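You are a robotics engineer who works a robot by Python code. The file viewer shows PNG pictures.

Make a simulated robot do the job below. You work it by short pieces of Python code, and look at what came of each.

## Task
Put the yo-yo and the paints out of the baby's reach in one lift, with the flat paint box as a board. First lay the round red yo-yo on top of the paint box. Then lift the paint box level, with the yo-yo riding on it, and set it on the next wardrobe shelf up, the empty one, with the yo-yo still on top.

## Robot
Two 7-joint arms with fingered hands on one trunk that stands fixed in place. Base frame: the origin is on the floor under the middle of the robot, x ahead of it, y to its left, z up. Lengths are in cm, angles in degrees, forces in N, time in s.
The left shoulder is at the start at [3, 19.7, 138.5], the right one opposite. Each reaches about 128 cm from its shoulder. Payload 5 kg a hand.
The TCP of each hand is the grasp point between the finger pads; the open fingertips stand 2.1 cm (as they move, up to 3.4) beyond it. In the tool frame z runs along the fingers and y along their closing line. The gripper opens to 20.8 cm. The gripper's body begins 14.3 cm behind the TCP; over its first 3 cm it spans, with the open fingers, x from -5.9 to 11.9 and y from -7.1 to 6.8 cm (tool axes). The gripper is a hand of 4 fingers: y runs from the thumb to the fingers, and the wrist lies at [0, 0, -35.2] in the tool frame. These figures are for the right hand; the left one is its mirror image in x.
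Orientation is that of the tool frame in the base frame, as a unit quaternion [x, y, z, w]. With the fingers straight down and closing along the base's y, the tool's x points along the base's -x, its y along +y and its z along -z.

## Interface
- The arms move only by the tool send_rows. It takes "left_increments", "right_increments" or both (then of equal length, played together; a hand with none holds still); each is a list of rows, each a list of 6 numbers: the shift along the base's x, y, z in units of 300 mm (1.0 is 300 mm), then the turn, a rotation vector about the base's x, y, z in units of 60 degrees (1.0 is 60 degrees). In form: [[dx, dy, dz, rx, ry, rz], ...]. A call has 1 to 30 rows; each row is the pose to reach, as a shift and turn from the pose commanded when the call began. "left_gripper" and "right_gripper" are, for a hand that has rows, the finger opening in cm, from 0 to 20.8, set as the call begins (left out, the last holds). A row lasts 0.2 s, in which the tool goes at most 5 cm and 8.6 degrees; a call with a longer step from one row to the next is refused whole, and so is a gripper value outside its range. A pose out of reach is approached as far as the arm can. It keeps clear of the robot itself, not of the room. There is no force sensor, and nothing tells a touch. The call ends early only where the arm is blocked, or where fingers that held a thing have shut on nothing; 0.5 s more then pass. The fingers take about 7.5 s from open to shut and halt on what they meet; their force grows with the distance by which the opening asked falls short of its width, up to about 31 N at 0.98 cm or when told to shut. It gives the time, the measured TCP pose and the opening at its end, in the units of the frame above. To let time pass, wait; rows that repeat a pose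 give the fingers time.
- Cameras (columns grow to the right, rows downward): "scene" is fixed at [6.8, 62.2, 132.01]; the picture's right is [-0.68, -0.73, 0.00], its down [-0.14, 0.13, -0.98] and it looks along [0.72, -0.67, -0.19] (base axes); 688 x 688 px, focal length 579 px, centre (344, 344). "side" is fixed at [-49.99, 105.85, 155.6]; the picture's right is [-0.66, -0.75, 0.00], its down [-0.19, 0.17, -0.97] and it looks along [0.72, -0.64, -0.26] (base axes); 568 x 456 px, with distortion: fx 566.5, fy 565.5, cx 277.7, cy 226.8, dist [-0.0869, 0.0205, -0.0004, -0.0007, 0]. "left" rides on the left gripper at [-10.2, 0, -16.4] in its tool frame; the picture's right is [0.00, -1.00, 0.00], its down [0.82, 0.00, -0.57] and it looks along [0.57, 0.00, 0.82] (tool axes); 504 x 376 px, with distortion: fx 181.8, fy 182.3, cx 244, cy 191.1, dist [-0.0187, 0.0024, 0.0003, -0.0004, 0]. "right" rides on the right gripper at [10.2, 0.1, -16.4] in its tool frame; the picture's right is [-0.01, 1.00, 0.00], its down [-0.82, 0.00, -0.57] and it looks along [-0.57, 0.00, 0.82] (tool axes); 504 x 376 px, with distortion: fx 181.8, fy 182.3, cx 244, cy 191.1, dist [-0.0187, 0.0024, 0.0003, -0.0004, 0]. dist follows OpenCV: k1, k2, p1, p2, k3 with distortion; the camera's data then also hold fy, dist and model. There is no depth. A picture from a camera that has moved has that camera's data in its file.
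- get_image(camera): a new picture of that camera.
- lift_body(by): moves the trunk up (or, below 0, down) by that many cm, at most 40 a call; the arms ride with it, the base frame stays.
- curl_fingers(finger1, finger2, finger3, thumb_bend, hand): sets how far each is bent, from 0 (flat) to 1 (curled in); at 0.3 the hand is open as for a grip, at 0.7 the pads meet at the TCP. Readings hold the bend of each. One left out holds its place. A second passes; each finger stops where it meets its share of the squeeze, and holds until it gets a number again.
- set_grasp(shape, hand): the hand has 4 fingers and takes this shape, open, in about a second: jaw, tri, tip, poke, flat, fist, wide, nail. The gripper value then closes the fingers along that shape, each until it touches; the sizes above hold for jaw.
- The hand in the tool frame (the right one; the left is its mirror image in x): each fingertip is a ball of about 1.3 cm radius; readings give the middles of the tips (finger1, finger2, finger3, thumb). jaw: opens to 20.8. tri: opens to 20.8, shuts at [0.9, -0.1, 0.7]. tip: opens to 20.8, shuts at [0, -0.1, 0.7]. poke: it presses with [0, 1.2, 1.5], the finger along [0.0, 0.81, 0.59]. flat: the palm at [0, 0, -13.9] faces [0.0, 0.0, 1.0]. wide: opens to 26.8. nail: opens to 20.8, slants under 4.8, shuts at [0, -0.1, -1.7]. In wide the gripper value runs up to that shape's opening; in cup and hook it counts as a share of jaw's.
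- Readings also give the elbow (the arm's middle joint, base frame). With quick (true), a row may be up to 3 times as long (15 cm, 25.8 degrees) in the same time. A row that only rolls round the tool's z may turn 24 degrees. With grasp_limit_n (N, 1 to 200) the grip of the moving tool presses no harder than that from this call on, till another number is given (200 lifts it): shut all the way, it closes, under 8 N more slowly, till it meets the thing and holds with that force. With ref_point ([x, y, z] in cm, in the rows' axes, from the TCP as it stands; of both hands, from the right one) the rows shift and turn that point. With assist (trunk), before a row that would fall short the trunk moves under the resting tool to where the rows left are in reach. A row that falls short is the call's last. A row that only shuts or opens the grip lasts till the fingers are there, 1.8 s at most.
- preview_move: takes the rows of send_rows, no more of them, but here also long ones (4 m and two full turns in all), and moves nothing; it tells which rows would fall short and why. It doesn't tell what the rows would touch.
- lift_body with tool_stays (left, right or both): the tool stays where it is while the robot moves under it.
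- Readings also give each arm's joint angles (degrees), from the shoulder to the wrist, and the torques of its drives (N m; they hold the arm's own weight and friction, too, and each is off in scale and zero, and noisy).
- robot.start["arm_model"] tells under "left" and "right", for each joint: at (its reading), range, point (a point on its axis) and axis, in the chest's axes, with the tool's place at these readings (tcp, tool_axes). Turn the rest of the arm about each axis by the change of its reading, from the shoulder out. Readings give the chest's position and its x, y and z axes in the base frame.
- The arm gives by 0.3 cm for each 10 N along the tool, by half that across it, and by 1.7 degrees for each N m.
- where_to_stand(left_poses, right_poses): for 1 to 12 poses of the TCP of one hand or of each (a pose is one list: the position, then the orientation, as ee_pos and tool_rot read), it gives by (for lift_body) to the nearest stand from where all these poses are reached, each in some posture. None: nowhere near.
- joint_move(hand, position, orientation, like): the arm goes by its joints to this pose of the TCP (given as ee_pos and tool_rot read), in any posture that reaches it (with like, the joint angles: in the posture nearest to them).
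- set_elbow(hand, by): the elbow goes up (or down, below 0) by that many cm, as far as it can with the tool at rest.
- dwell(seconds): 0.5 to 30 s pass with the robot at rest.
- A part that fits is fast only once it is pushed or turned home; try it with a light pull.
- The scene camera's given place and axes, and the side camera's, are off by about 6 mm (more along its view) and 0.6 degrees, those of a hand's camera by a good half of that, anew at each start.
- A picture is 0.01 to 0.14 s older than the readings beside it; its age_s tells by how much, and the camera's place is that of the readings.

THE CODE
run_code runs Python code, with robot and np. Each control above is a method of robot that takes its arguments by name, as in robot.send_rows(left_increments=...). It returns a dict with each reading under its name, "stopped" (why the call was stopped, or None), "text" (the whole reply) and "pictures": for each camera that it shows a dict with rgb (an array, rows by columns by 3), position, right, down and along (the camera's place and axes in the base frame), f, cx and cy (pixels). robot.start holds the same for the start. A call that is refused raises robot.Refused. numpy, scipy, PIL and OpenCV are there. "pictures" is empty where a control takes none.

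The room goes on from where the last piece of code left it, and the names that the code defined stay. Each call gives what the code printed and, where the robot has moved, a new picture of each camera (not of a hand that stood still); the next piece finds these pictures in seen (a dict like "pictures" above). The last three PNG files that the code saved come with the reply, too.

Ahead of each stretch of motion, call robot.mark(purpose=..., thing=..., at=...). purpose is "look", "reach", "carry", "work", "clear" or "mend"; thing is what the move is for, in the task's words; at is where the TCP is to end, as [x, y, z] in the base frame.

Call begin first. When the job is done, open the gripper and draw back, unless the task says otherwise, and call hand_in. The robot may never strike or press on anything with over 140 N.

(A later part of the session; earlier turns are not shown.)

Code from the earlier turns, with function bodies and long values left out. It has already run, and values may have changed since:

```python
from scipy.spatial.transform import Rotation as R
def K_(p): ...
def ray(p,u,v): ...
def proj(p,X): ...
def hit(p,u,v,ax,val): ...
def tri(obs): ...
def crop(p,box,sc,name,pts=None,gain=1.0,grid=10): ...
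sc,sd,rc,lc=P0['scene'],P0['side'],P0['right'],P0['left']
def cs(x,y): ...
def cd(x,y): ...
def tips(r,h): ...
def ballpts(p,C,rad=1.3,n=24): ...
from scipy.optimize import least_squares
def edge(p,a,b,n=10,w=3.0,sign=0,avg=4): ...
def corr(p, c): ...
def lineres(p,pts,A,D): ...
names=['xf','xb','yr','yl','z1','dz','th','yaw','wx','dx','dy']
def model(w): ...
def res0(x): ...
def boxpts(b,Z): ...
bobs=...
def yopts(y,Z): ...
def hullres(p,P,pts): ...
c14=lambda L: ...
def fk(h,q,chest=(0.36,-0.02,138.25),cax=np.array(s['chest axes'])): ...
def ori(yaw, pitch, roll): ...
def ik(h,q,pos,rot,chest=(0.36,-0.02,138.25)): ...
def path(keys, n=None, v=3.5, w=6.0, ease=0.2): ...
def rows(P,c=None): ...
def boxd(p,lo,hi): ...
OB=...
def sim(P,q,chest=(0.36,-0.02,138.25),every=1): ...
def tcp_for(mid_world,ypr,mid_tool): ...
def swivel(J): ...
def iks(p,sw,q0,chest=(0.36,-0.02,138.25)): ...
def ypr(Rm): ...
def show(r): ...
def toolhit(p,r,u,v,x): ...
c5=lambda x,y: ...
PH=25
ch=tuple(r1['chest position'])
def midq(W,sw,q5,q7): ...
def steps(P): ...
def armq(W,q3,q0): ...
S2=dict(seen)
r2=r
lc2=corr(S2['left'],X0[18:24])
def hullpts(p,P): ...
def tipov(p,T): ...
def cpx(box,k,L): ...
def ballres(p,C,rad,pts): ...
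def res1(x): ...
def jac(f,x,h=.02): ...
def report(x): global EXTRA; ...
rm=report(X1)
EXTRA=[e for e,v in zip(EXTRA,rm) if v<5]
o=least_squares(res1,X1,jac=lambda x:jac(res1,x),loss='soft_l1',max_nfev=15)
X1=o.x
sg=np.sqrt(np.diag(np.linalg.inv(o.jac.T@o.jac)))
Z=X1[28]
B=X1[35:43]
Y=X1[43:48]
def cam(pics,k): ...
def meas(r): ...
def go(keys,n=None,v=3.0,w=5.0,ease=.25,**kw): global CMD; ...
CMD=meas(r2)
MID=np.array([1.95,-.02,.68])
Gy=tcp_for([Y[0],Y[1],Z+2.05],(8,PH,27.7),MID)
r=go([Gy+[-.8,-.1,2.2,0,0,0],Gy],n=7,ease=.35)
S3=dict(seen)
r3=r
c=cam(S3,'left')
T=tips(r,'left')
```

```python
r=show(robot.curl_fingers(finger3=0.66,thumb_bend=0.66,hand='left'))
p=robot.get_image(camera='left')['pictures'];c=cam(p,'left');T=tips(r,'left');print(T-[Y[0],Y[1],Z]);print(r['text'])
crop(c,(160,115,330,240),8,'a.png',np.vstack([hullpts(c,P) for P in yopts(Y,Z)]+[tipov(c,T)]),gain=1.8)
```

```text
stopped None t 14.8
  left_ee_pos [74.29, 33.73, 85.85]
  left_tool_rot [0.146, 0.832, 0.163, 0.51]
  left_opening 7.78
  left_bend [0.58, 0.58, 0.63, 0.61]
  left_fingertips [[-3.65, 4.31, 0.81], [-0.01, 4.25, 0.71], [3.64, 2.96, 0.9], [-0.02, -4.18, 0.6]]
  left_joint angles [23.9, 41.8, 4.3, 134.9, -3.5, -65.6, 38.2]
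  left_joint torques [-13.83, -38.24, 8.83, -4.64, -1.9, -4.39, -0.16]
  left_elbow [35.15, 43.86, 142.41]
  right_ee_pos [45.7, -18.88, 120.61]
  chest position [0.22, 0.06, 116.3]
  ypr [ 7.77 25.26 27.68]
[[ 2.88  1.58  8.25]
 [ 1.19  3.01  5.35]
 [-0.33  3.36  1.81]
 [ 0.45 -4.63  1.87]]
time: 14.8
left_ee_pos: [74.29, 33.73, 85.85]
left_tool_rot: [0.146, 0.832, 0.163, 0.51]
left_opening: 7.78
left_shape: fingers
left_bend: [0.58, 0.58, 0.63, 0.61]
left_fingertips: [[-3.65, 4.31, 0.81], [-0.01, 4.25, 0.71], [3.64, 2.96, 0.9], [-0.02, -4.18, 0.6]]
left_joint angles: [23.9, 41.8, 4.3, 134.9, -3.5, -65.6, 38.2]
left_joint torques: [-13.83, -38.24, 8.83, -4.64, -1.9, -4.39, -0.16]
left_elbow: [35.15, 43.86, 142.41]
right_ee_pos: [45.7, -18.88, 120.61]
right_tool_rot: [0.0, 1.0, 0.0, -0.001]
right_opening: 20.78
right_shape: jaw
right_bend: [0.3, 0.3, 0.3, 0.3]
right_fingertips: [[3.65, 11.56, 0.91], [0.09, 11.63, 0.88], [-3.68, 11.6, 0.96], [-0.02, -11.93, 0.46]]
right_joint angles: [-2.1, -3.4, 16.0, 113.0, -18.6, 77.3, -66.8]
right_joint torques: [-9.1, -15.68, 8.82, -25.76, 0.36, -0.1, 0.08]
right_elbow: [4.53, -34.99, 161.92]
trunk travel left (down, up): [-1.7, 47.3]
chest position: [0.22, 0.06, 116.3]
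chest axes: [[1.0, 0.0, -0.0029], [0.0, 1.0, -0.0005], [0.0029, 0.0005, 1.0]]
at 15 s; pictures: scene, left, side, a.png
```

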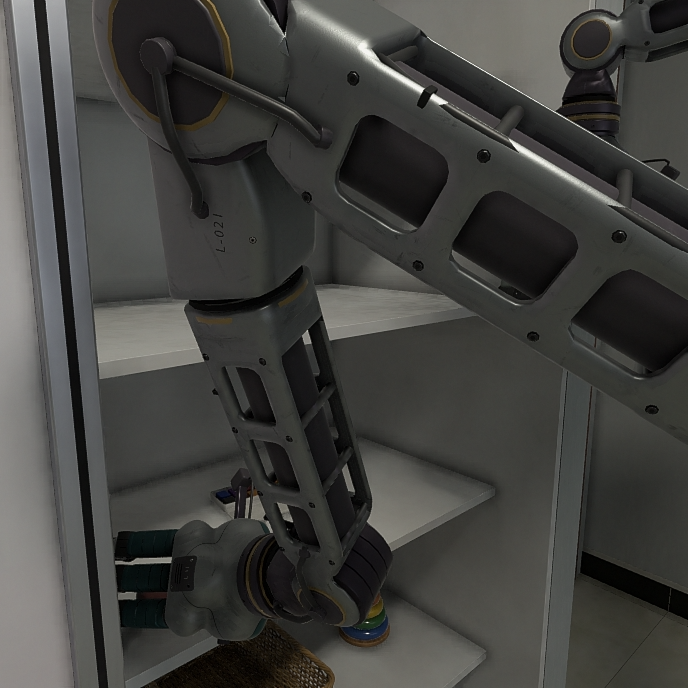

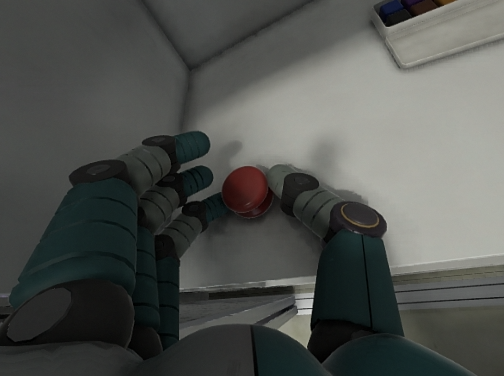

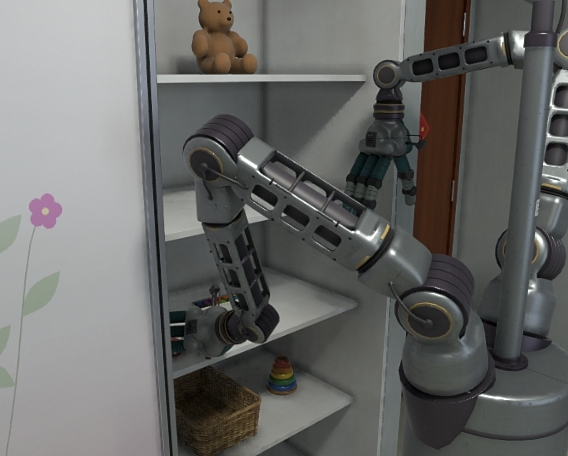

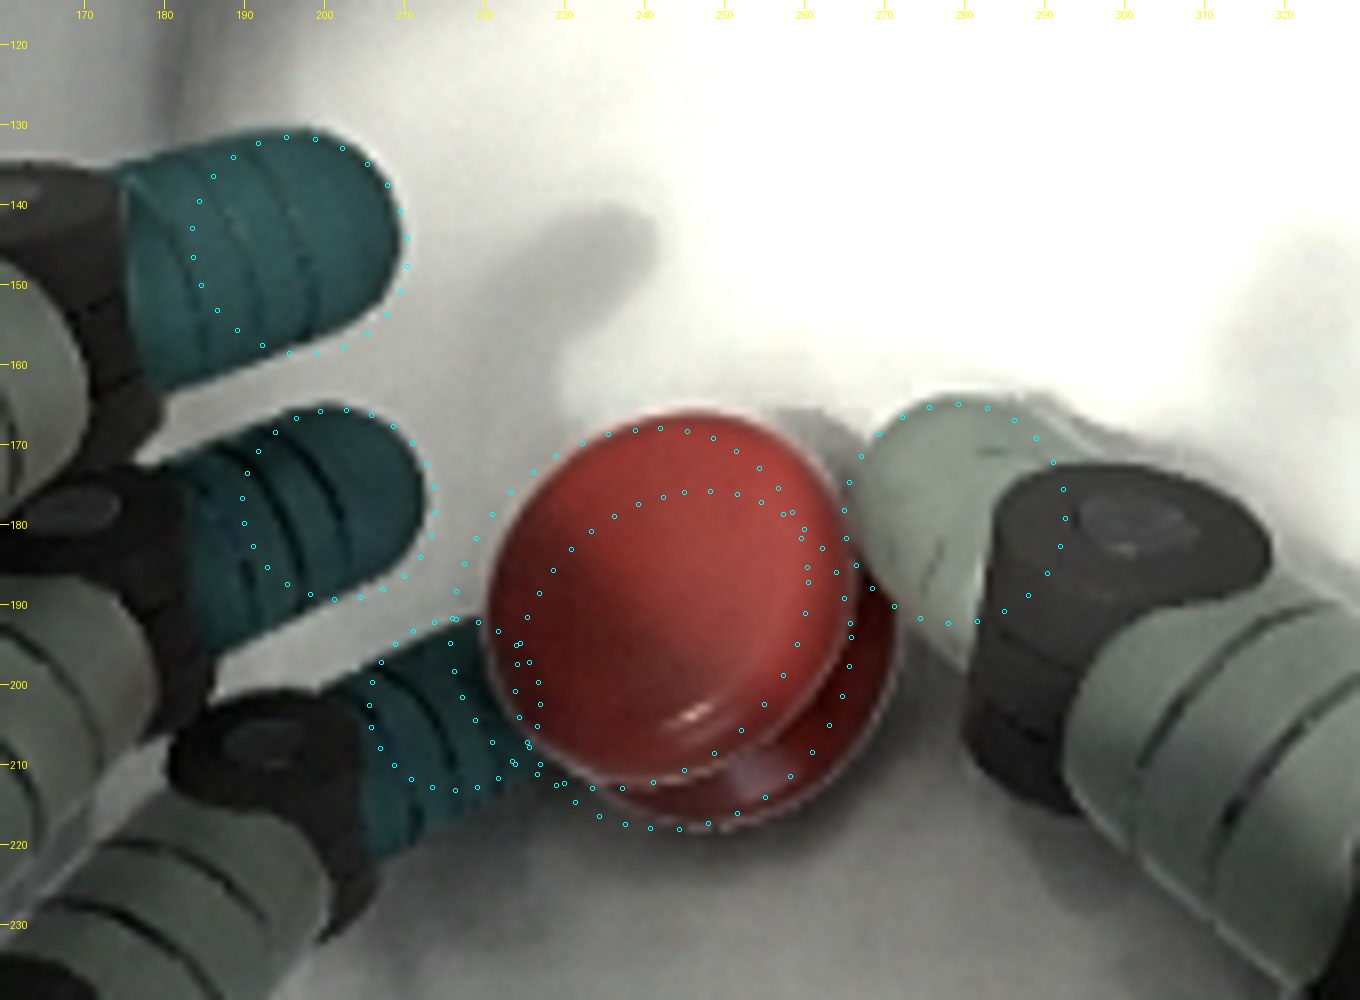

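```python
r4=r;S4=p
OB['up']=((64.9,-33,117.2),(114,47,119.0));OB['top']=((64.9,-33,154.2),(114,47,156.0))
ft=np.array(r['left_fingertips']);MIDY=ft[3]+(ft[2]-ft[3])*.513;print(MIDY)
Py=tcp_for([B[0],B[1],Z+1.2+1.85],(-7,PH,27.7),MIDY)
Hy=Py+[-4,2,2.0,0,0,0]
PP=path([CMD,CMD+[.3,-1.2,2.6,0,0,0],np.r_[(CMD[:2]+Hy[:2])/2+[-1.5,-1],Hy[2]+.6,0,PH,27.7],Hy],v=2.8)
q=sim(PP,r['left_joint angles'],ch,every=3)
q=sim(path([Hy,Py+[-.8,.3,1.3,0,0,0],Py],n=5),q,ch)
print(robot.preview_move(left_increments=rows(np.vstack([PP,Py])))['text'])
```

```text
[ 1.86 -0.52  0.75]
0 [74. 34. 86.  8. 25. 28.] [ 24.  42.   4. 134.  -3. -65.  38.] e0.000 el [ 35.  44. 142.] {'fore': (12.7, 'door'), 'hand': (12.1, 'door'), 'cam': (15.8, 'up'), 'tcp': (11.6, 'lw')}
3 [75. 30. 89.  7. 25. 28.] [ 20.  40.   6. 135.   2. -64.  36.] e0.000 el [ 35.  42. 144.] {'fore': (13.5, 'door'), 'hand': (15.6, 'door'), 'cam': (13.1, 'up'), 'tcp': (15.1, 'lw')}
6 [79. 22. 90.  2. 25. 28.] [ 15.  43.   9. 131.   5. -61.  34.] e0.000 el [ 37.  39. 144.] {'fore': (13.9, 'door'), 'hand': (19.0, 'up'), 'cam': (12.5, 'up'), 'tcp': (23.1, 'lw')}
9 [83. 15. 90. -2. 25. 28.] [ 10.  46.  10. 125.   8. -58.  31.] e0.000 el [ 40.  36. 143.] {'fore': (15.5, 'door'), 'hand': (17.3, 'up'), 'cam': (12.4, 'up'), 'tcp': (28.4, 'up')}
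12 [88.  9. 89. -6. 25. 28.] [  6.  50.  11. 117.  10. -53.  28.] e0.000 el [ 42.  32. 141.] {'fore': (11.7, 'up'), 'hand': (15.4, 'up'), 'cam': (12.7, 'up'), 'tcp': (28.7, 'up')}
15 [90.  6. 89. -7. 25. 28.] [  4.  52.  11. 113.  11. -50.  27.] e0.000 el [ 43.  31. 140.] {'fore': (9.7, 'up'), 'hand': (14.6, 'up'), 'cam': (13.0, 'up'), 'tcp': (29.0, 'up')}
0 [91.  6. 89. -7. 25. 28.] [  4.  53.  11. 112.  12. -50.  27.] e0.000 el [ 44.  30. 140.] {'fore': (9.2, 'up'), 'hand': (14.3, 'up'), 'cam': (13.0, 'up'), 'tcp': (29.0, 'up')}
1 [92.  5. 89. -7. 25. 28.] [  3.  54.  11. 109.  12. -49.  26.] e0.000 el [ 44.  30. 139.] {'fore': (8.3, 'up'), 'hand': (14.1, 'up'), 'cam': (13.2, 'up'), 'tcp': (29.2, 'up')}
2 [93.  4. 88. -7. 25. 28.] [  3.  55.  11. 107.  13. -48.  26.] e0.000 el [ 44.  29. 139.] {'fore': (7.7, 'up'), 'hand': (14.2, 'up'), 'cam': (13.6, 'up'), 'tcp': (29.5, 'up')}
3 [94.  4. 88. -7. 25. 28.] [  3.  56.  11. 106.  13. -48.  26.] e0.000 el [ 45.  29. 138.] {'fore': (7.3, 'up'), 'hand': (14.8, 'up'), 'cam': (14.4, 'up'), 'tcp': (30.3, 'up')}
4 [94.  4. 87. -7. 25. 28.] [  3.  57.  11. 105.  12. -48.  26.] e0.000 el [ 45.  29. 137.] {'fore': (7.3, 'up'), 'hand': (15.4, 'up'), 'cam': (15.0, 'up'), 'tcp': (31.0, 'up')}
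every row is in reach
left fingertips at the last pose, as now bent (base frame): [[97.8, 5.6, 91.5], [96.6, 7.5, 88.5], [94.8, 7.7, 84.7], [93.9, 0.3, 85.0]]
at 15 s; pictures: scene, side
```

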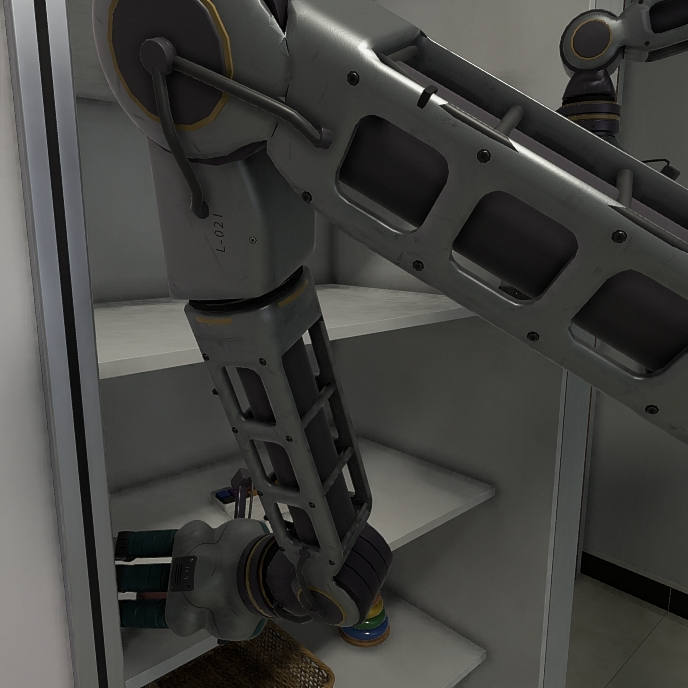

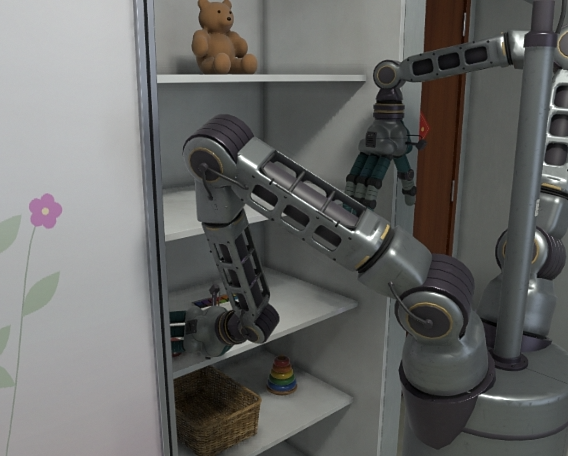

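```python
robot.mark(purpose='carry',thing='the round red yo-yo',at=[float(v) for v in Py[:3].round(1)])
r=show(robot.send_rows(left_increments=rows(PP)));CMD=PP[-1].copy();print(meas(r)-CMD)
r5=r;S5={k:robot.get_image(camera=k)['pictures'][k] for k in('left','scene','right','side')}
c=cam(S5,'left');T=tips(r,'left')
crop(c,(130,110,380,280),6,'a.png',np.vstack([proj(c,np.array(list(boxpts(B,Z).values())))]+[tipov(c,T)]),gain=1.5)
c=cam(S5,'scene');crop(c,(180,400,350,540),8,'b.png',np.vstack([proj(c,np.array(list(boxpts(B,Z).values())))]+[tipov(c,T)]),gain=2)
c=cam(S5,'right');crop(c,(250,150,420,300),6,'c.png',gain=1.6)
```

```text
stopped None t 19.8
  left_ee_pos [90.64, 5.93, 89.09]
  left_tool_rot [0.251, 0.804, 0.096, 0.53]
  left_opening 7.69
  left_bend [0.58, 0.58, 0.66, 0.63]
  left_fingertips [[-3.65, 4.31, 0.81], [-0.01, 4.25, 0.71], [3.71, 2.29, 0.86], [-0.06, -4.05, 0.93]]
  left_joint angles [5.0, 52.0, 12.0, 113.5, 10.7, -50.7, 26.8]
  left_joint torques [-17.37, -45.82, 13.26, -10.68, -2.38, -4.15, -0.14]
  left_elbow [43.27, 31.33, 140.22]
  right_ee_pos [45.66, -19.01, 120.76]
  chest position [0.46, 0.01, 116.23]
  ypr [-7.07 24.8  27.6 ]
[ 0.15 -0.14  0.03 -0.07 -0.2  -0.1 ]
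at 20 s; pictures: scene, left, side, a.png, b.png, c.png
```

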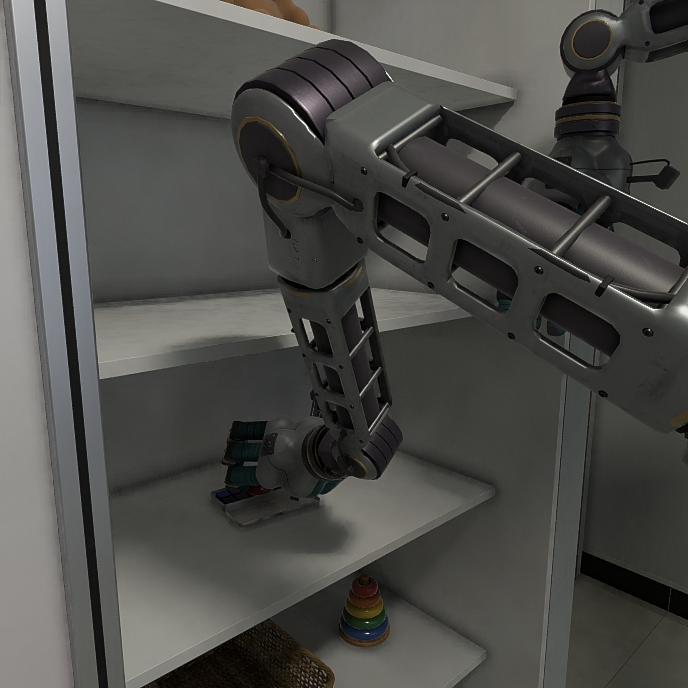

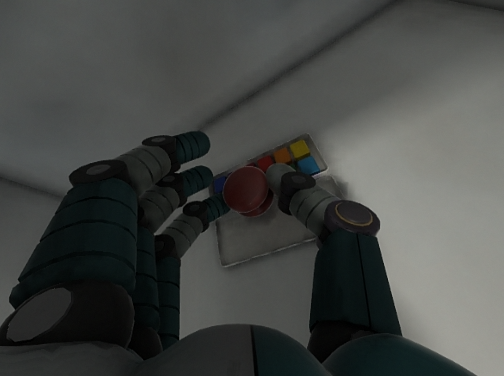

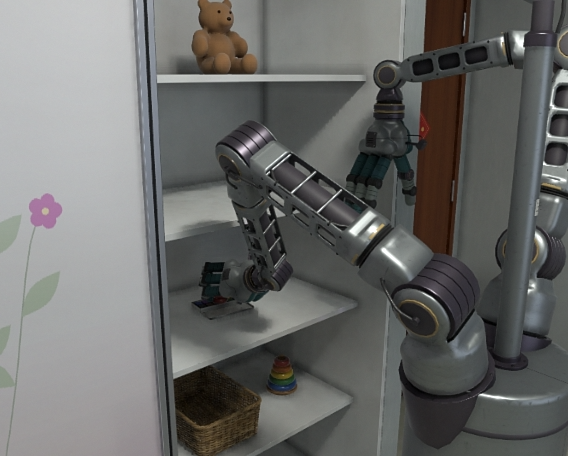

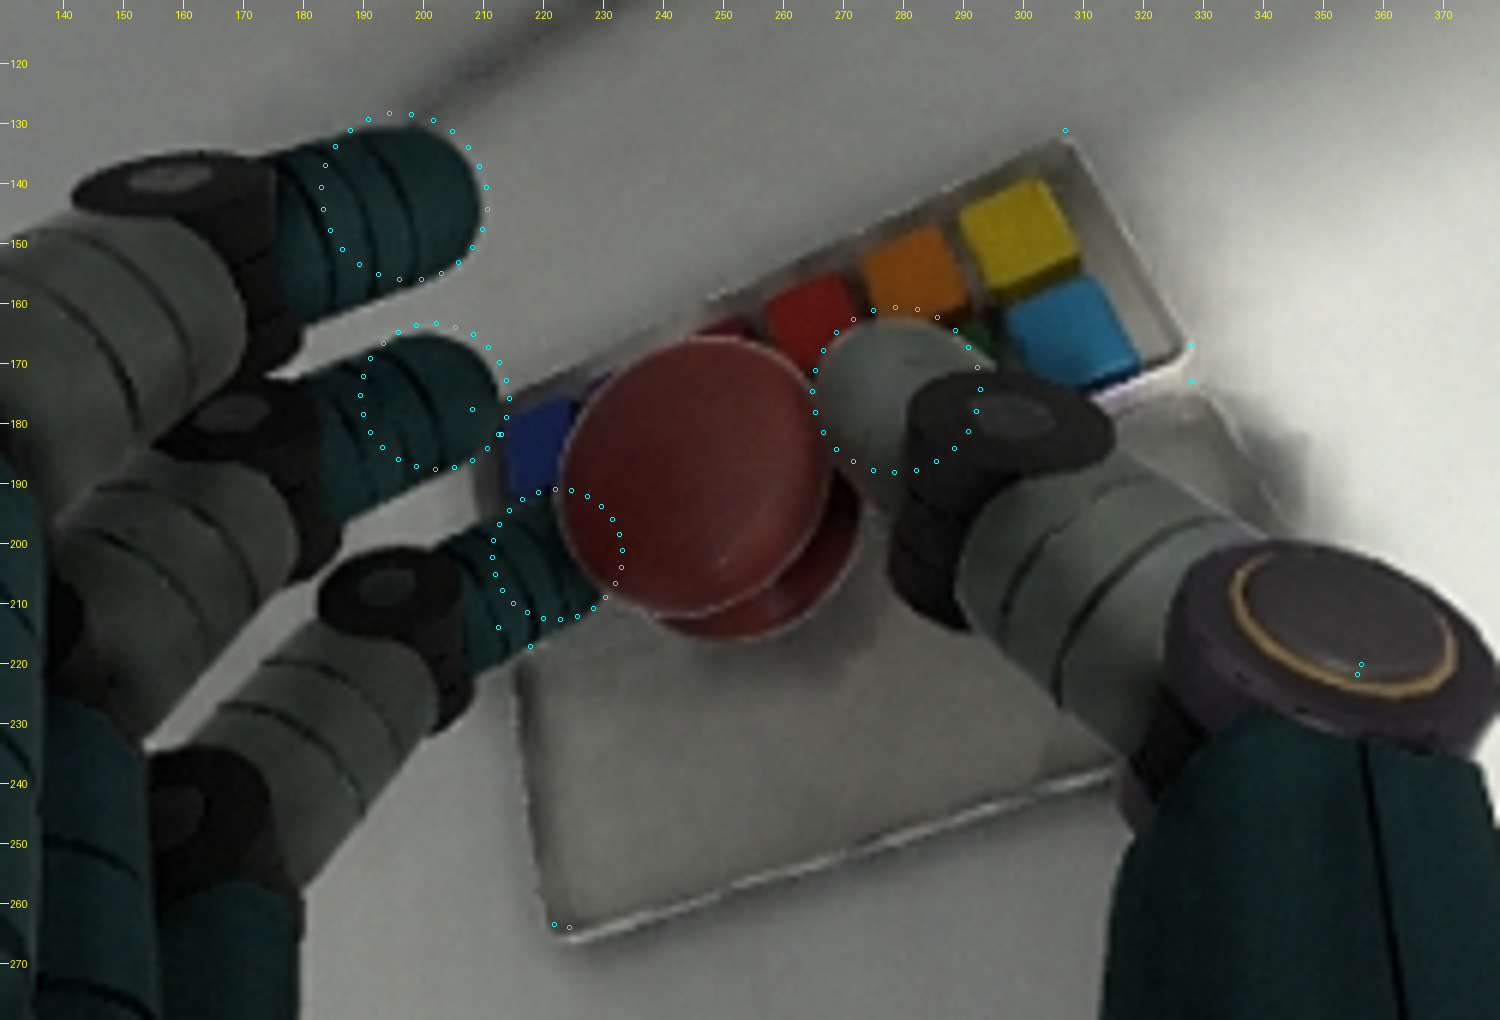

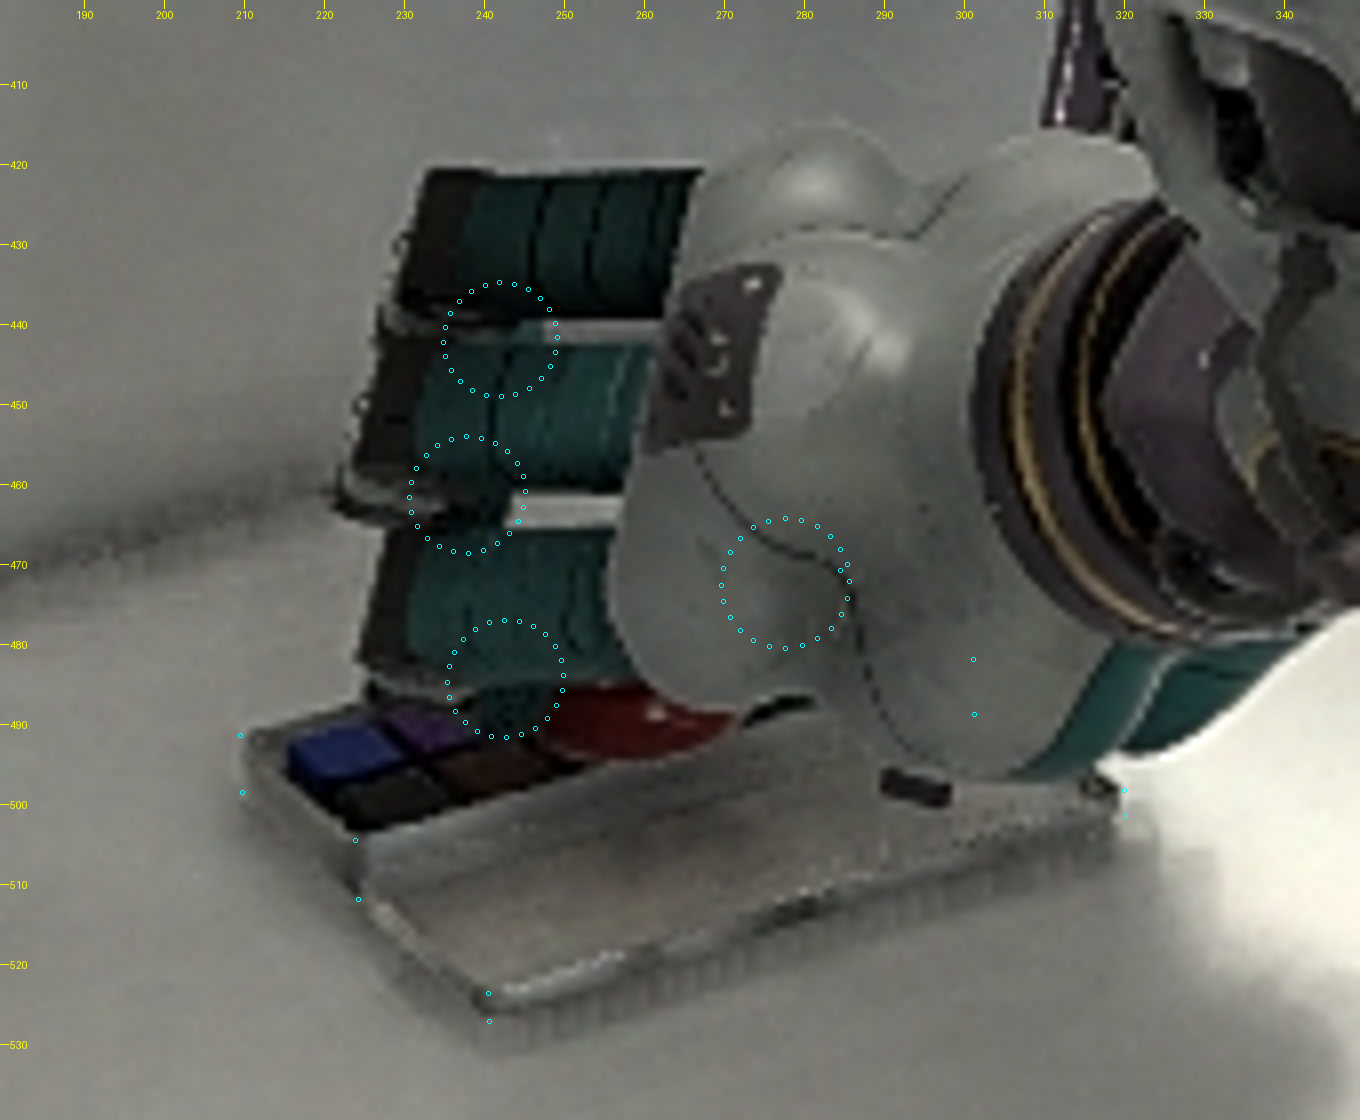

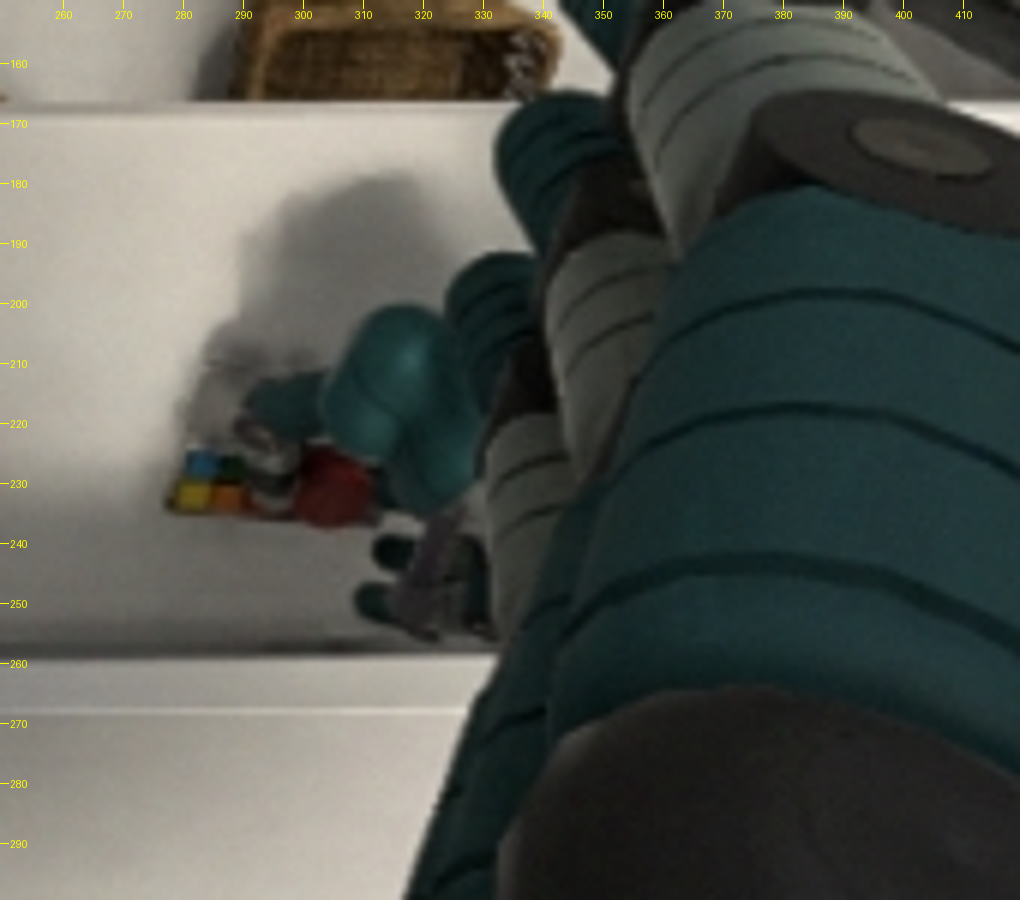

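```python
def toolcam(c,r):
    Rm=R.from_quat(r['left_tool_rot']).as_matrix();q=dict(c)
    q['position']=Rm.T@(np.array(c['position'])-r['left_ee_pos'])
    for k in('right','down','along'):q[k]=Rm.T@np.array(c[k])
    return q
for S_,r_ in((S2,r2),(S3,r3),(S4,r4),(S5,r5)):
    t=toolcam(cam(S_,'left'),r_);print(t['position'],t['along'].round(4)*57.3)
TC=toolcam(cam(S2,'left'),r2)
def lcam(pic,r):
    Rm=R.from_quat(r['left_tool_rot']).as_matrix();q=dict(pic)
    q['position']=Rm@TC['position']+r['left_ee_pos']
    for k in('right','down','along'):q[k]=Rm@TC[k]
    return q
c5_=lcam(S5['left'],r5);SC=corr(sc,X1[:6])
A=cpx((130,110),6,[(958,205),(1037,178),(1080,245),(997,277),(1003,307),(1088,277),(1069,133),(1195,355)])
Bs=cpx((200,462),11,[(810,155),(905,130),(972,183),(878,210),(902,220),(997,193)])+[bobs['BRt'],bobs['MRt']]
for a,b in zip(A,Bs): X_,e=tri([(c5_,*a),(SC,*b)]);print(X_-[B[0],B[1],Z],e)
bp=boxpts(B,Z);print(bp['BRt']-[B[0],B[1],Z],bp['MRt']-[B[0],B[1],Z])
# yo-yo pose in hand
def yo3(y):
    Rr=R.from_rotvec(np.radians([y[3],y[4],0]));return [Rr.apply(P)+y[:3] for P in yopts(np.r_[0,0,Y[2:]],-Y[3]/2)]
yt=cpx((130,110),6,[(560,480),(580,410),(635,357),(705,337),(775,355),(818,410),(826,460),(800,545),(750,598),(685,615),(620,597),(575,550)])
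yb=cpx((130,110),6,[(670,625),(730,641),(800,618),(845,565),(860,510)])
ysc=cpx((180,400),8,[(552,725),(580,752),(630,762),(690,750),(728,725)])
T=tips(r5,'left');m=(T[2]+T[3])/2
f=lambda y:np.r_[hullres(c5_,yo3(y)[1],yt),hullres(c5_,yo3(y)[0],yb),.7*np.array(hullres(SC,yo3(y)[0],ysc)),(y[:3]-m)*2]
o=least_squares(f,np.r_[m,0,0],jac=lambda x:jac(f,x,.03));print(o.x,m,np.abs(o.fun).max(),T[2]-T[3])
YH=R.from_quat(r5['left_tool_rot']).inv().apply(o.x[:3]-r5['left_ee_pos']);print(YH)
```

```text
[-10.17  -0.18 -16.31] [33.15 -0.66 46.73]
[-10.4   -0.19 -16.44] [33.15 -0.58 46.73]
[-10.39  -0.17 -16.48] [33.06 -0.59 46.8 ]
[-10.03  -0.02 -16.25] [33.15 -0.72 46.73]
[ 2.32 -5.77  1.16] [array([-0.6, -0.3]), array([0.4, 0.2])]
[ 1.72 -7.51  1.32] [array([-0.8, -0.3]), array([0.5, 0.2])]
[-0.33 -7.47  0.99] [array([-0.6, -0.2]), array([0.4, 0.1])]
[ 0.08 -5.63  0.89] [array([-0.5, -0.2]), array([0.3, 0.1])]
[-0.95 -5.35  1.15] [array([-0.2, -0.1]), array([0.1, 0. ])]
[-1.42 -7.15  1.27] [array([-0.3, -0.1]), array([0.2, 0. ])]
[ 2.38 -8.75  1.28] [array([-0.3, -0.1]), array([0.2, 0.1])]
[-4.36 -7.73  1.52] [array([-1.4, -0.2]), array([0.8, 0.1])]
[ 2.25 -8.48  1.45] [-4.23 -7.69  1.45]
[90.56  6.09 86.7  -4.85 -3.42] [90.61  6.   86.88] 0.6198626599678898 [ 0.68  7.34 -0.34]
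[ 2.03 -0.89  0.91]
at 20 s; pictures: none, as the robot has not moved
```

```python
Py=tcp_for([B[0]-.05,B[1]+.05,Z+1.15+1.83+.08],(-7,PH+.5,28.3),YH)
r=go([Py+[-.7,.3,1.3,0,0,0],Py],n=8,ease=.4)
r6=r;S6={k:robot.get_image(camera=k)['pictures'][k] for k in('left','scene','right')}
c=lcam(S6['left'],r);T=tips(r,'left');print(T-[B[0],B[1],Z])
crop(c,(130,110,380,300),5,'a.png',np.vstack([proj(c,np.array(list(boxpts(B,Z).values())))]+[tipov(c,T)]),gain=1.7)
c=cam(S6,'scene');crop(c,(180,400,350,540),7,'b.png',proj(c,np.array(list(boxpts(B,Z).values()))),gain=2)
```

```text
stopped None t 21.9
  left_ee_pos [94.62, 4.26, 87.31]
  left_tool_rot [0.254, 0.805, 0.098, 0.526]
  left_opening 7.65
  left_bend [0.58, 0.58, 0.66, 0.64]
  left_fingertips [[-3.65, 4.31, 0.81], [-0.01, 4.25, 0.71], [3.72, 2.43, 0.78], [-0.01, -4.01, 1.02]]
  left_joint angles [3.2, 56.1, 11.4, 106.0, 12.7, -47.3, 25.0]
  left_joint torques [-18.17, -47.34, 12.57, -11.76, -2.12, -3.82, -0.13]
  left_elbow [44.97, 28.93, 137.78]
  right_ee_pos [45.64, -19.03, 120.77]
  chest position [0.46, -0.01, 116.23]
  ypr [-6.96 25.26 28.07]
  cmd [94.49  4.34 87.43 -7.   25.5  28.3 ] err [ 0.13 -0.08 -0.12  0.04 -0.24 -0.23] 8
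[[ 3.4   1.48  9.72]
 [ 2.13  3.31  6.84]
 [ 0.46  3.66  3.06]
 [-0.12 -3.76  3.19]]
at 22 s; pictures: scene, left, side, a.png, b.png
```

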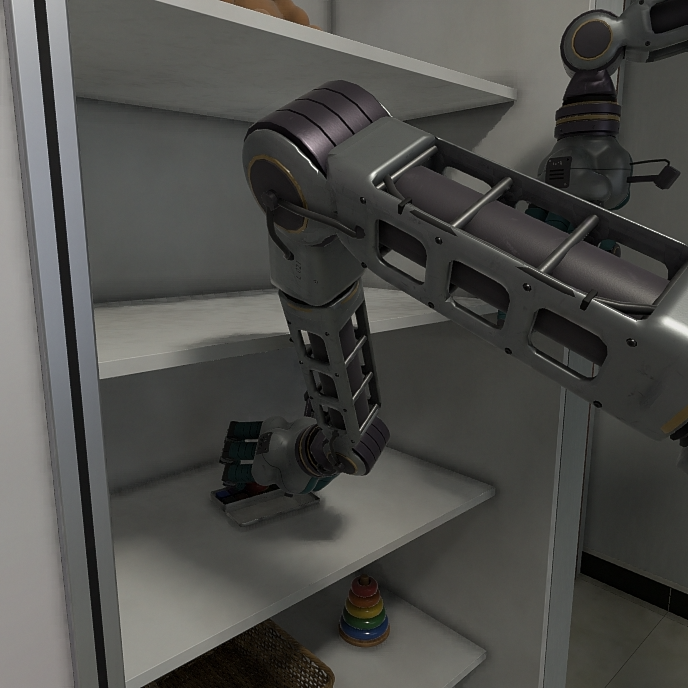

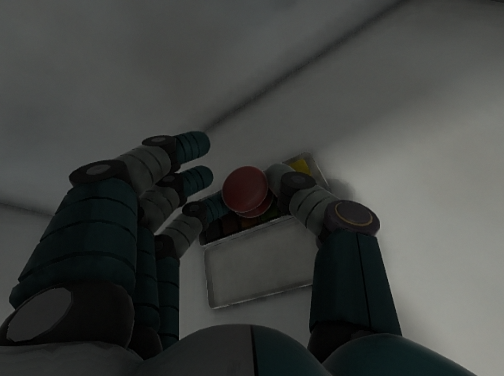

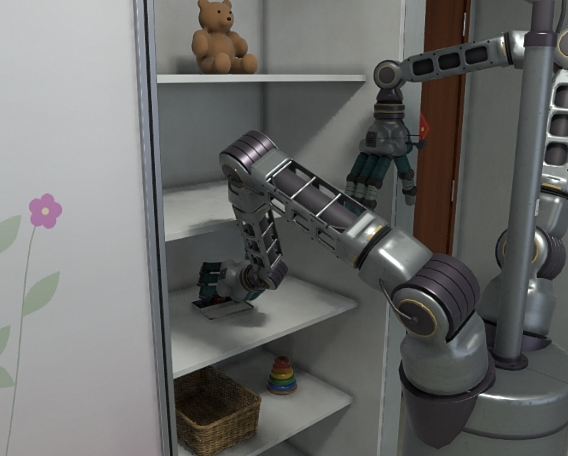

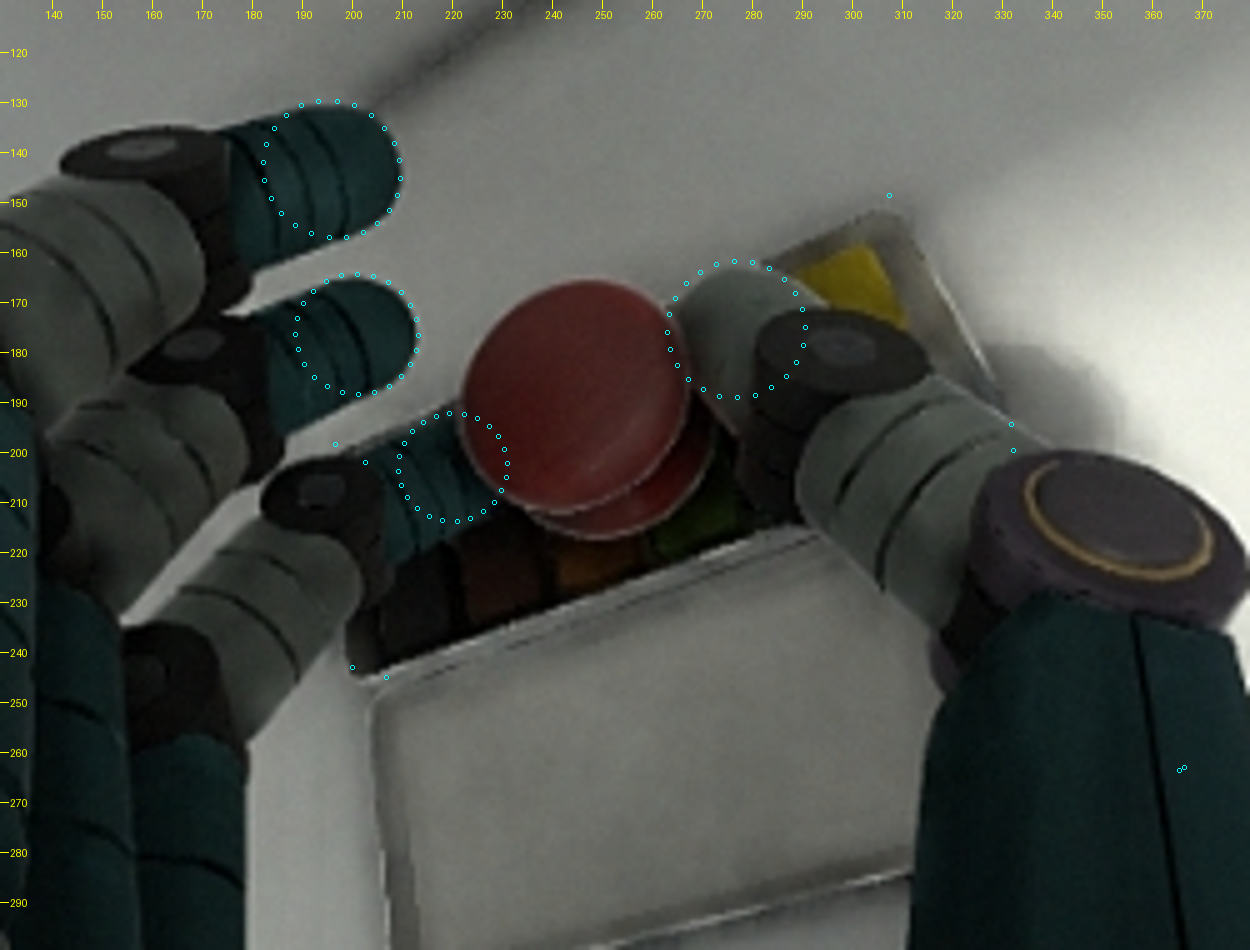

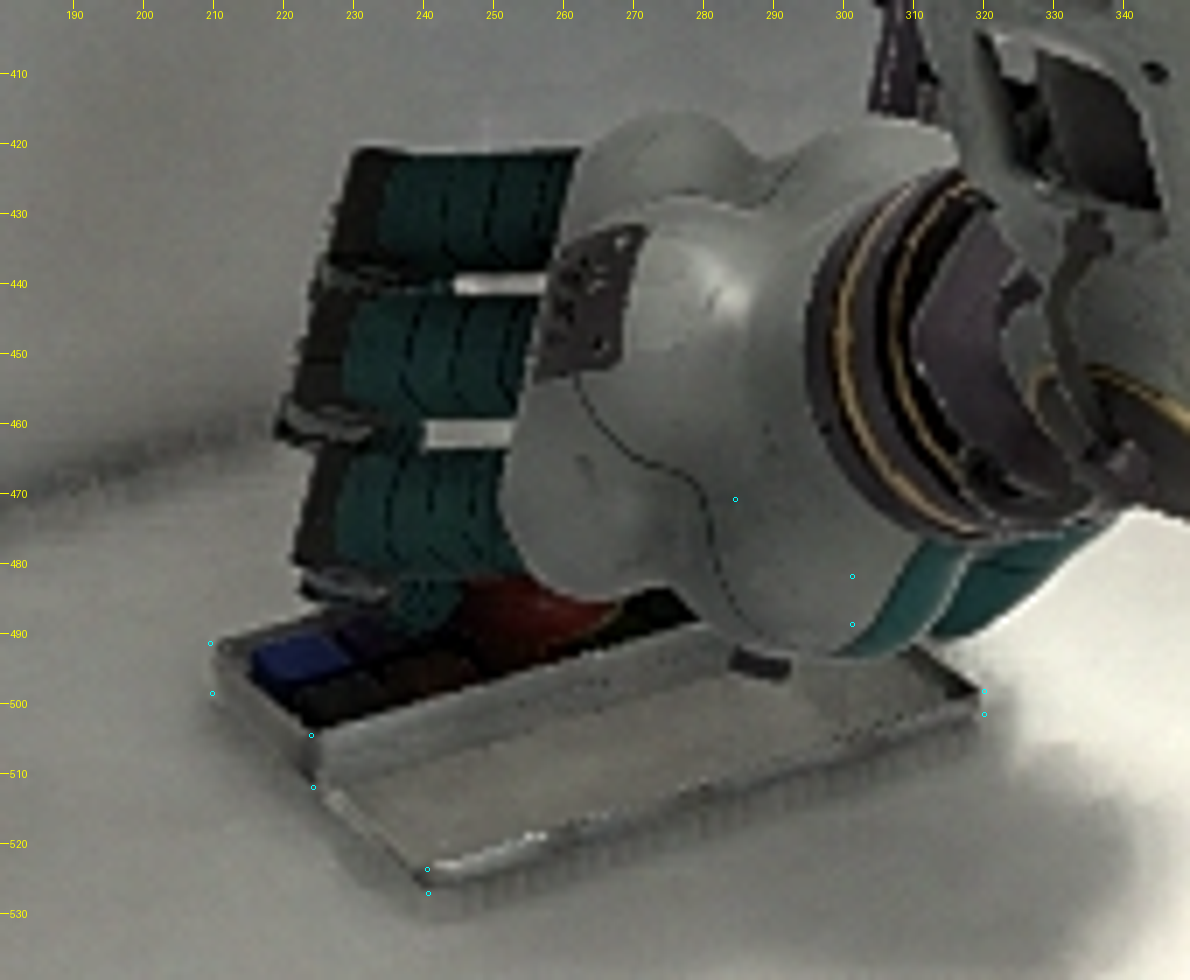

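```python
robot.mark(purpose='clear',thing='the round red yo-yo',at=[float(v) for v in CMD[:3].round(1)])
r=show(robot.curl_fingers(finger3=0.58,thumb_bend=0.57,hand='left'))
r7=r;S7={k:robot.get_image(camera=k)['pictures'][k] for k in('left','scene','right')}
c=lcam(S7['left'],r);T=tips(r,'left');print(T-[B[0],B[1],Z])
crop(c,(130,110,380,320),5,'a.png',np.vstack([proj(c,np.array(list(boxpts(B,Z).values())))]+[tipov(c,T)]),gain=1.7)
c=cam(S7,'scene');crop(c,(180,400,350,540),7,'b.png',proj(c,np.array(list(boxpts(B,Z).values()))),gain=2)
```

```text
stopped None t 23.2
  left_ee_pos [94.81, 4.43, 87.76]
  left_tool_rot [0.255, 0.805, 0.096, 0.527]
  left_opening 8.98
  left_bend [0.58, 0.58, 0.59, 0.56]
  left_fingertips [[-3.65, 4.31, 0.81], [-0.01, 4.25, 0.71], [3.69, 4.1, 0.84], [0.06, -5.49, 0.68]]
  left_joint angles [3.4, 55.7, 11.5, 106.0, 12.4, -46.8, 25.1]
  left_joint torques [-18.49, -39.58, 11.96, -6.93, -1.66, -0.88, -0.4]
  left_elbow [44.94, 29.29, 137.66]
  right_ee_pos [45.62, -19.0, 120.78]
  chest position [0.41, 0.02, 116.24]
  ypr [-7.25 25.22 27.9 ]
[[ 3.59  1.65 10.17]
 [ 2.34  3.48  7.28]
 [ 1.24  5.23  4.2 ]
 [-0.73 -4.78  3.11]]
at 23 s; pictures: scene, left, side, a.png, b.png
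```

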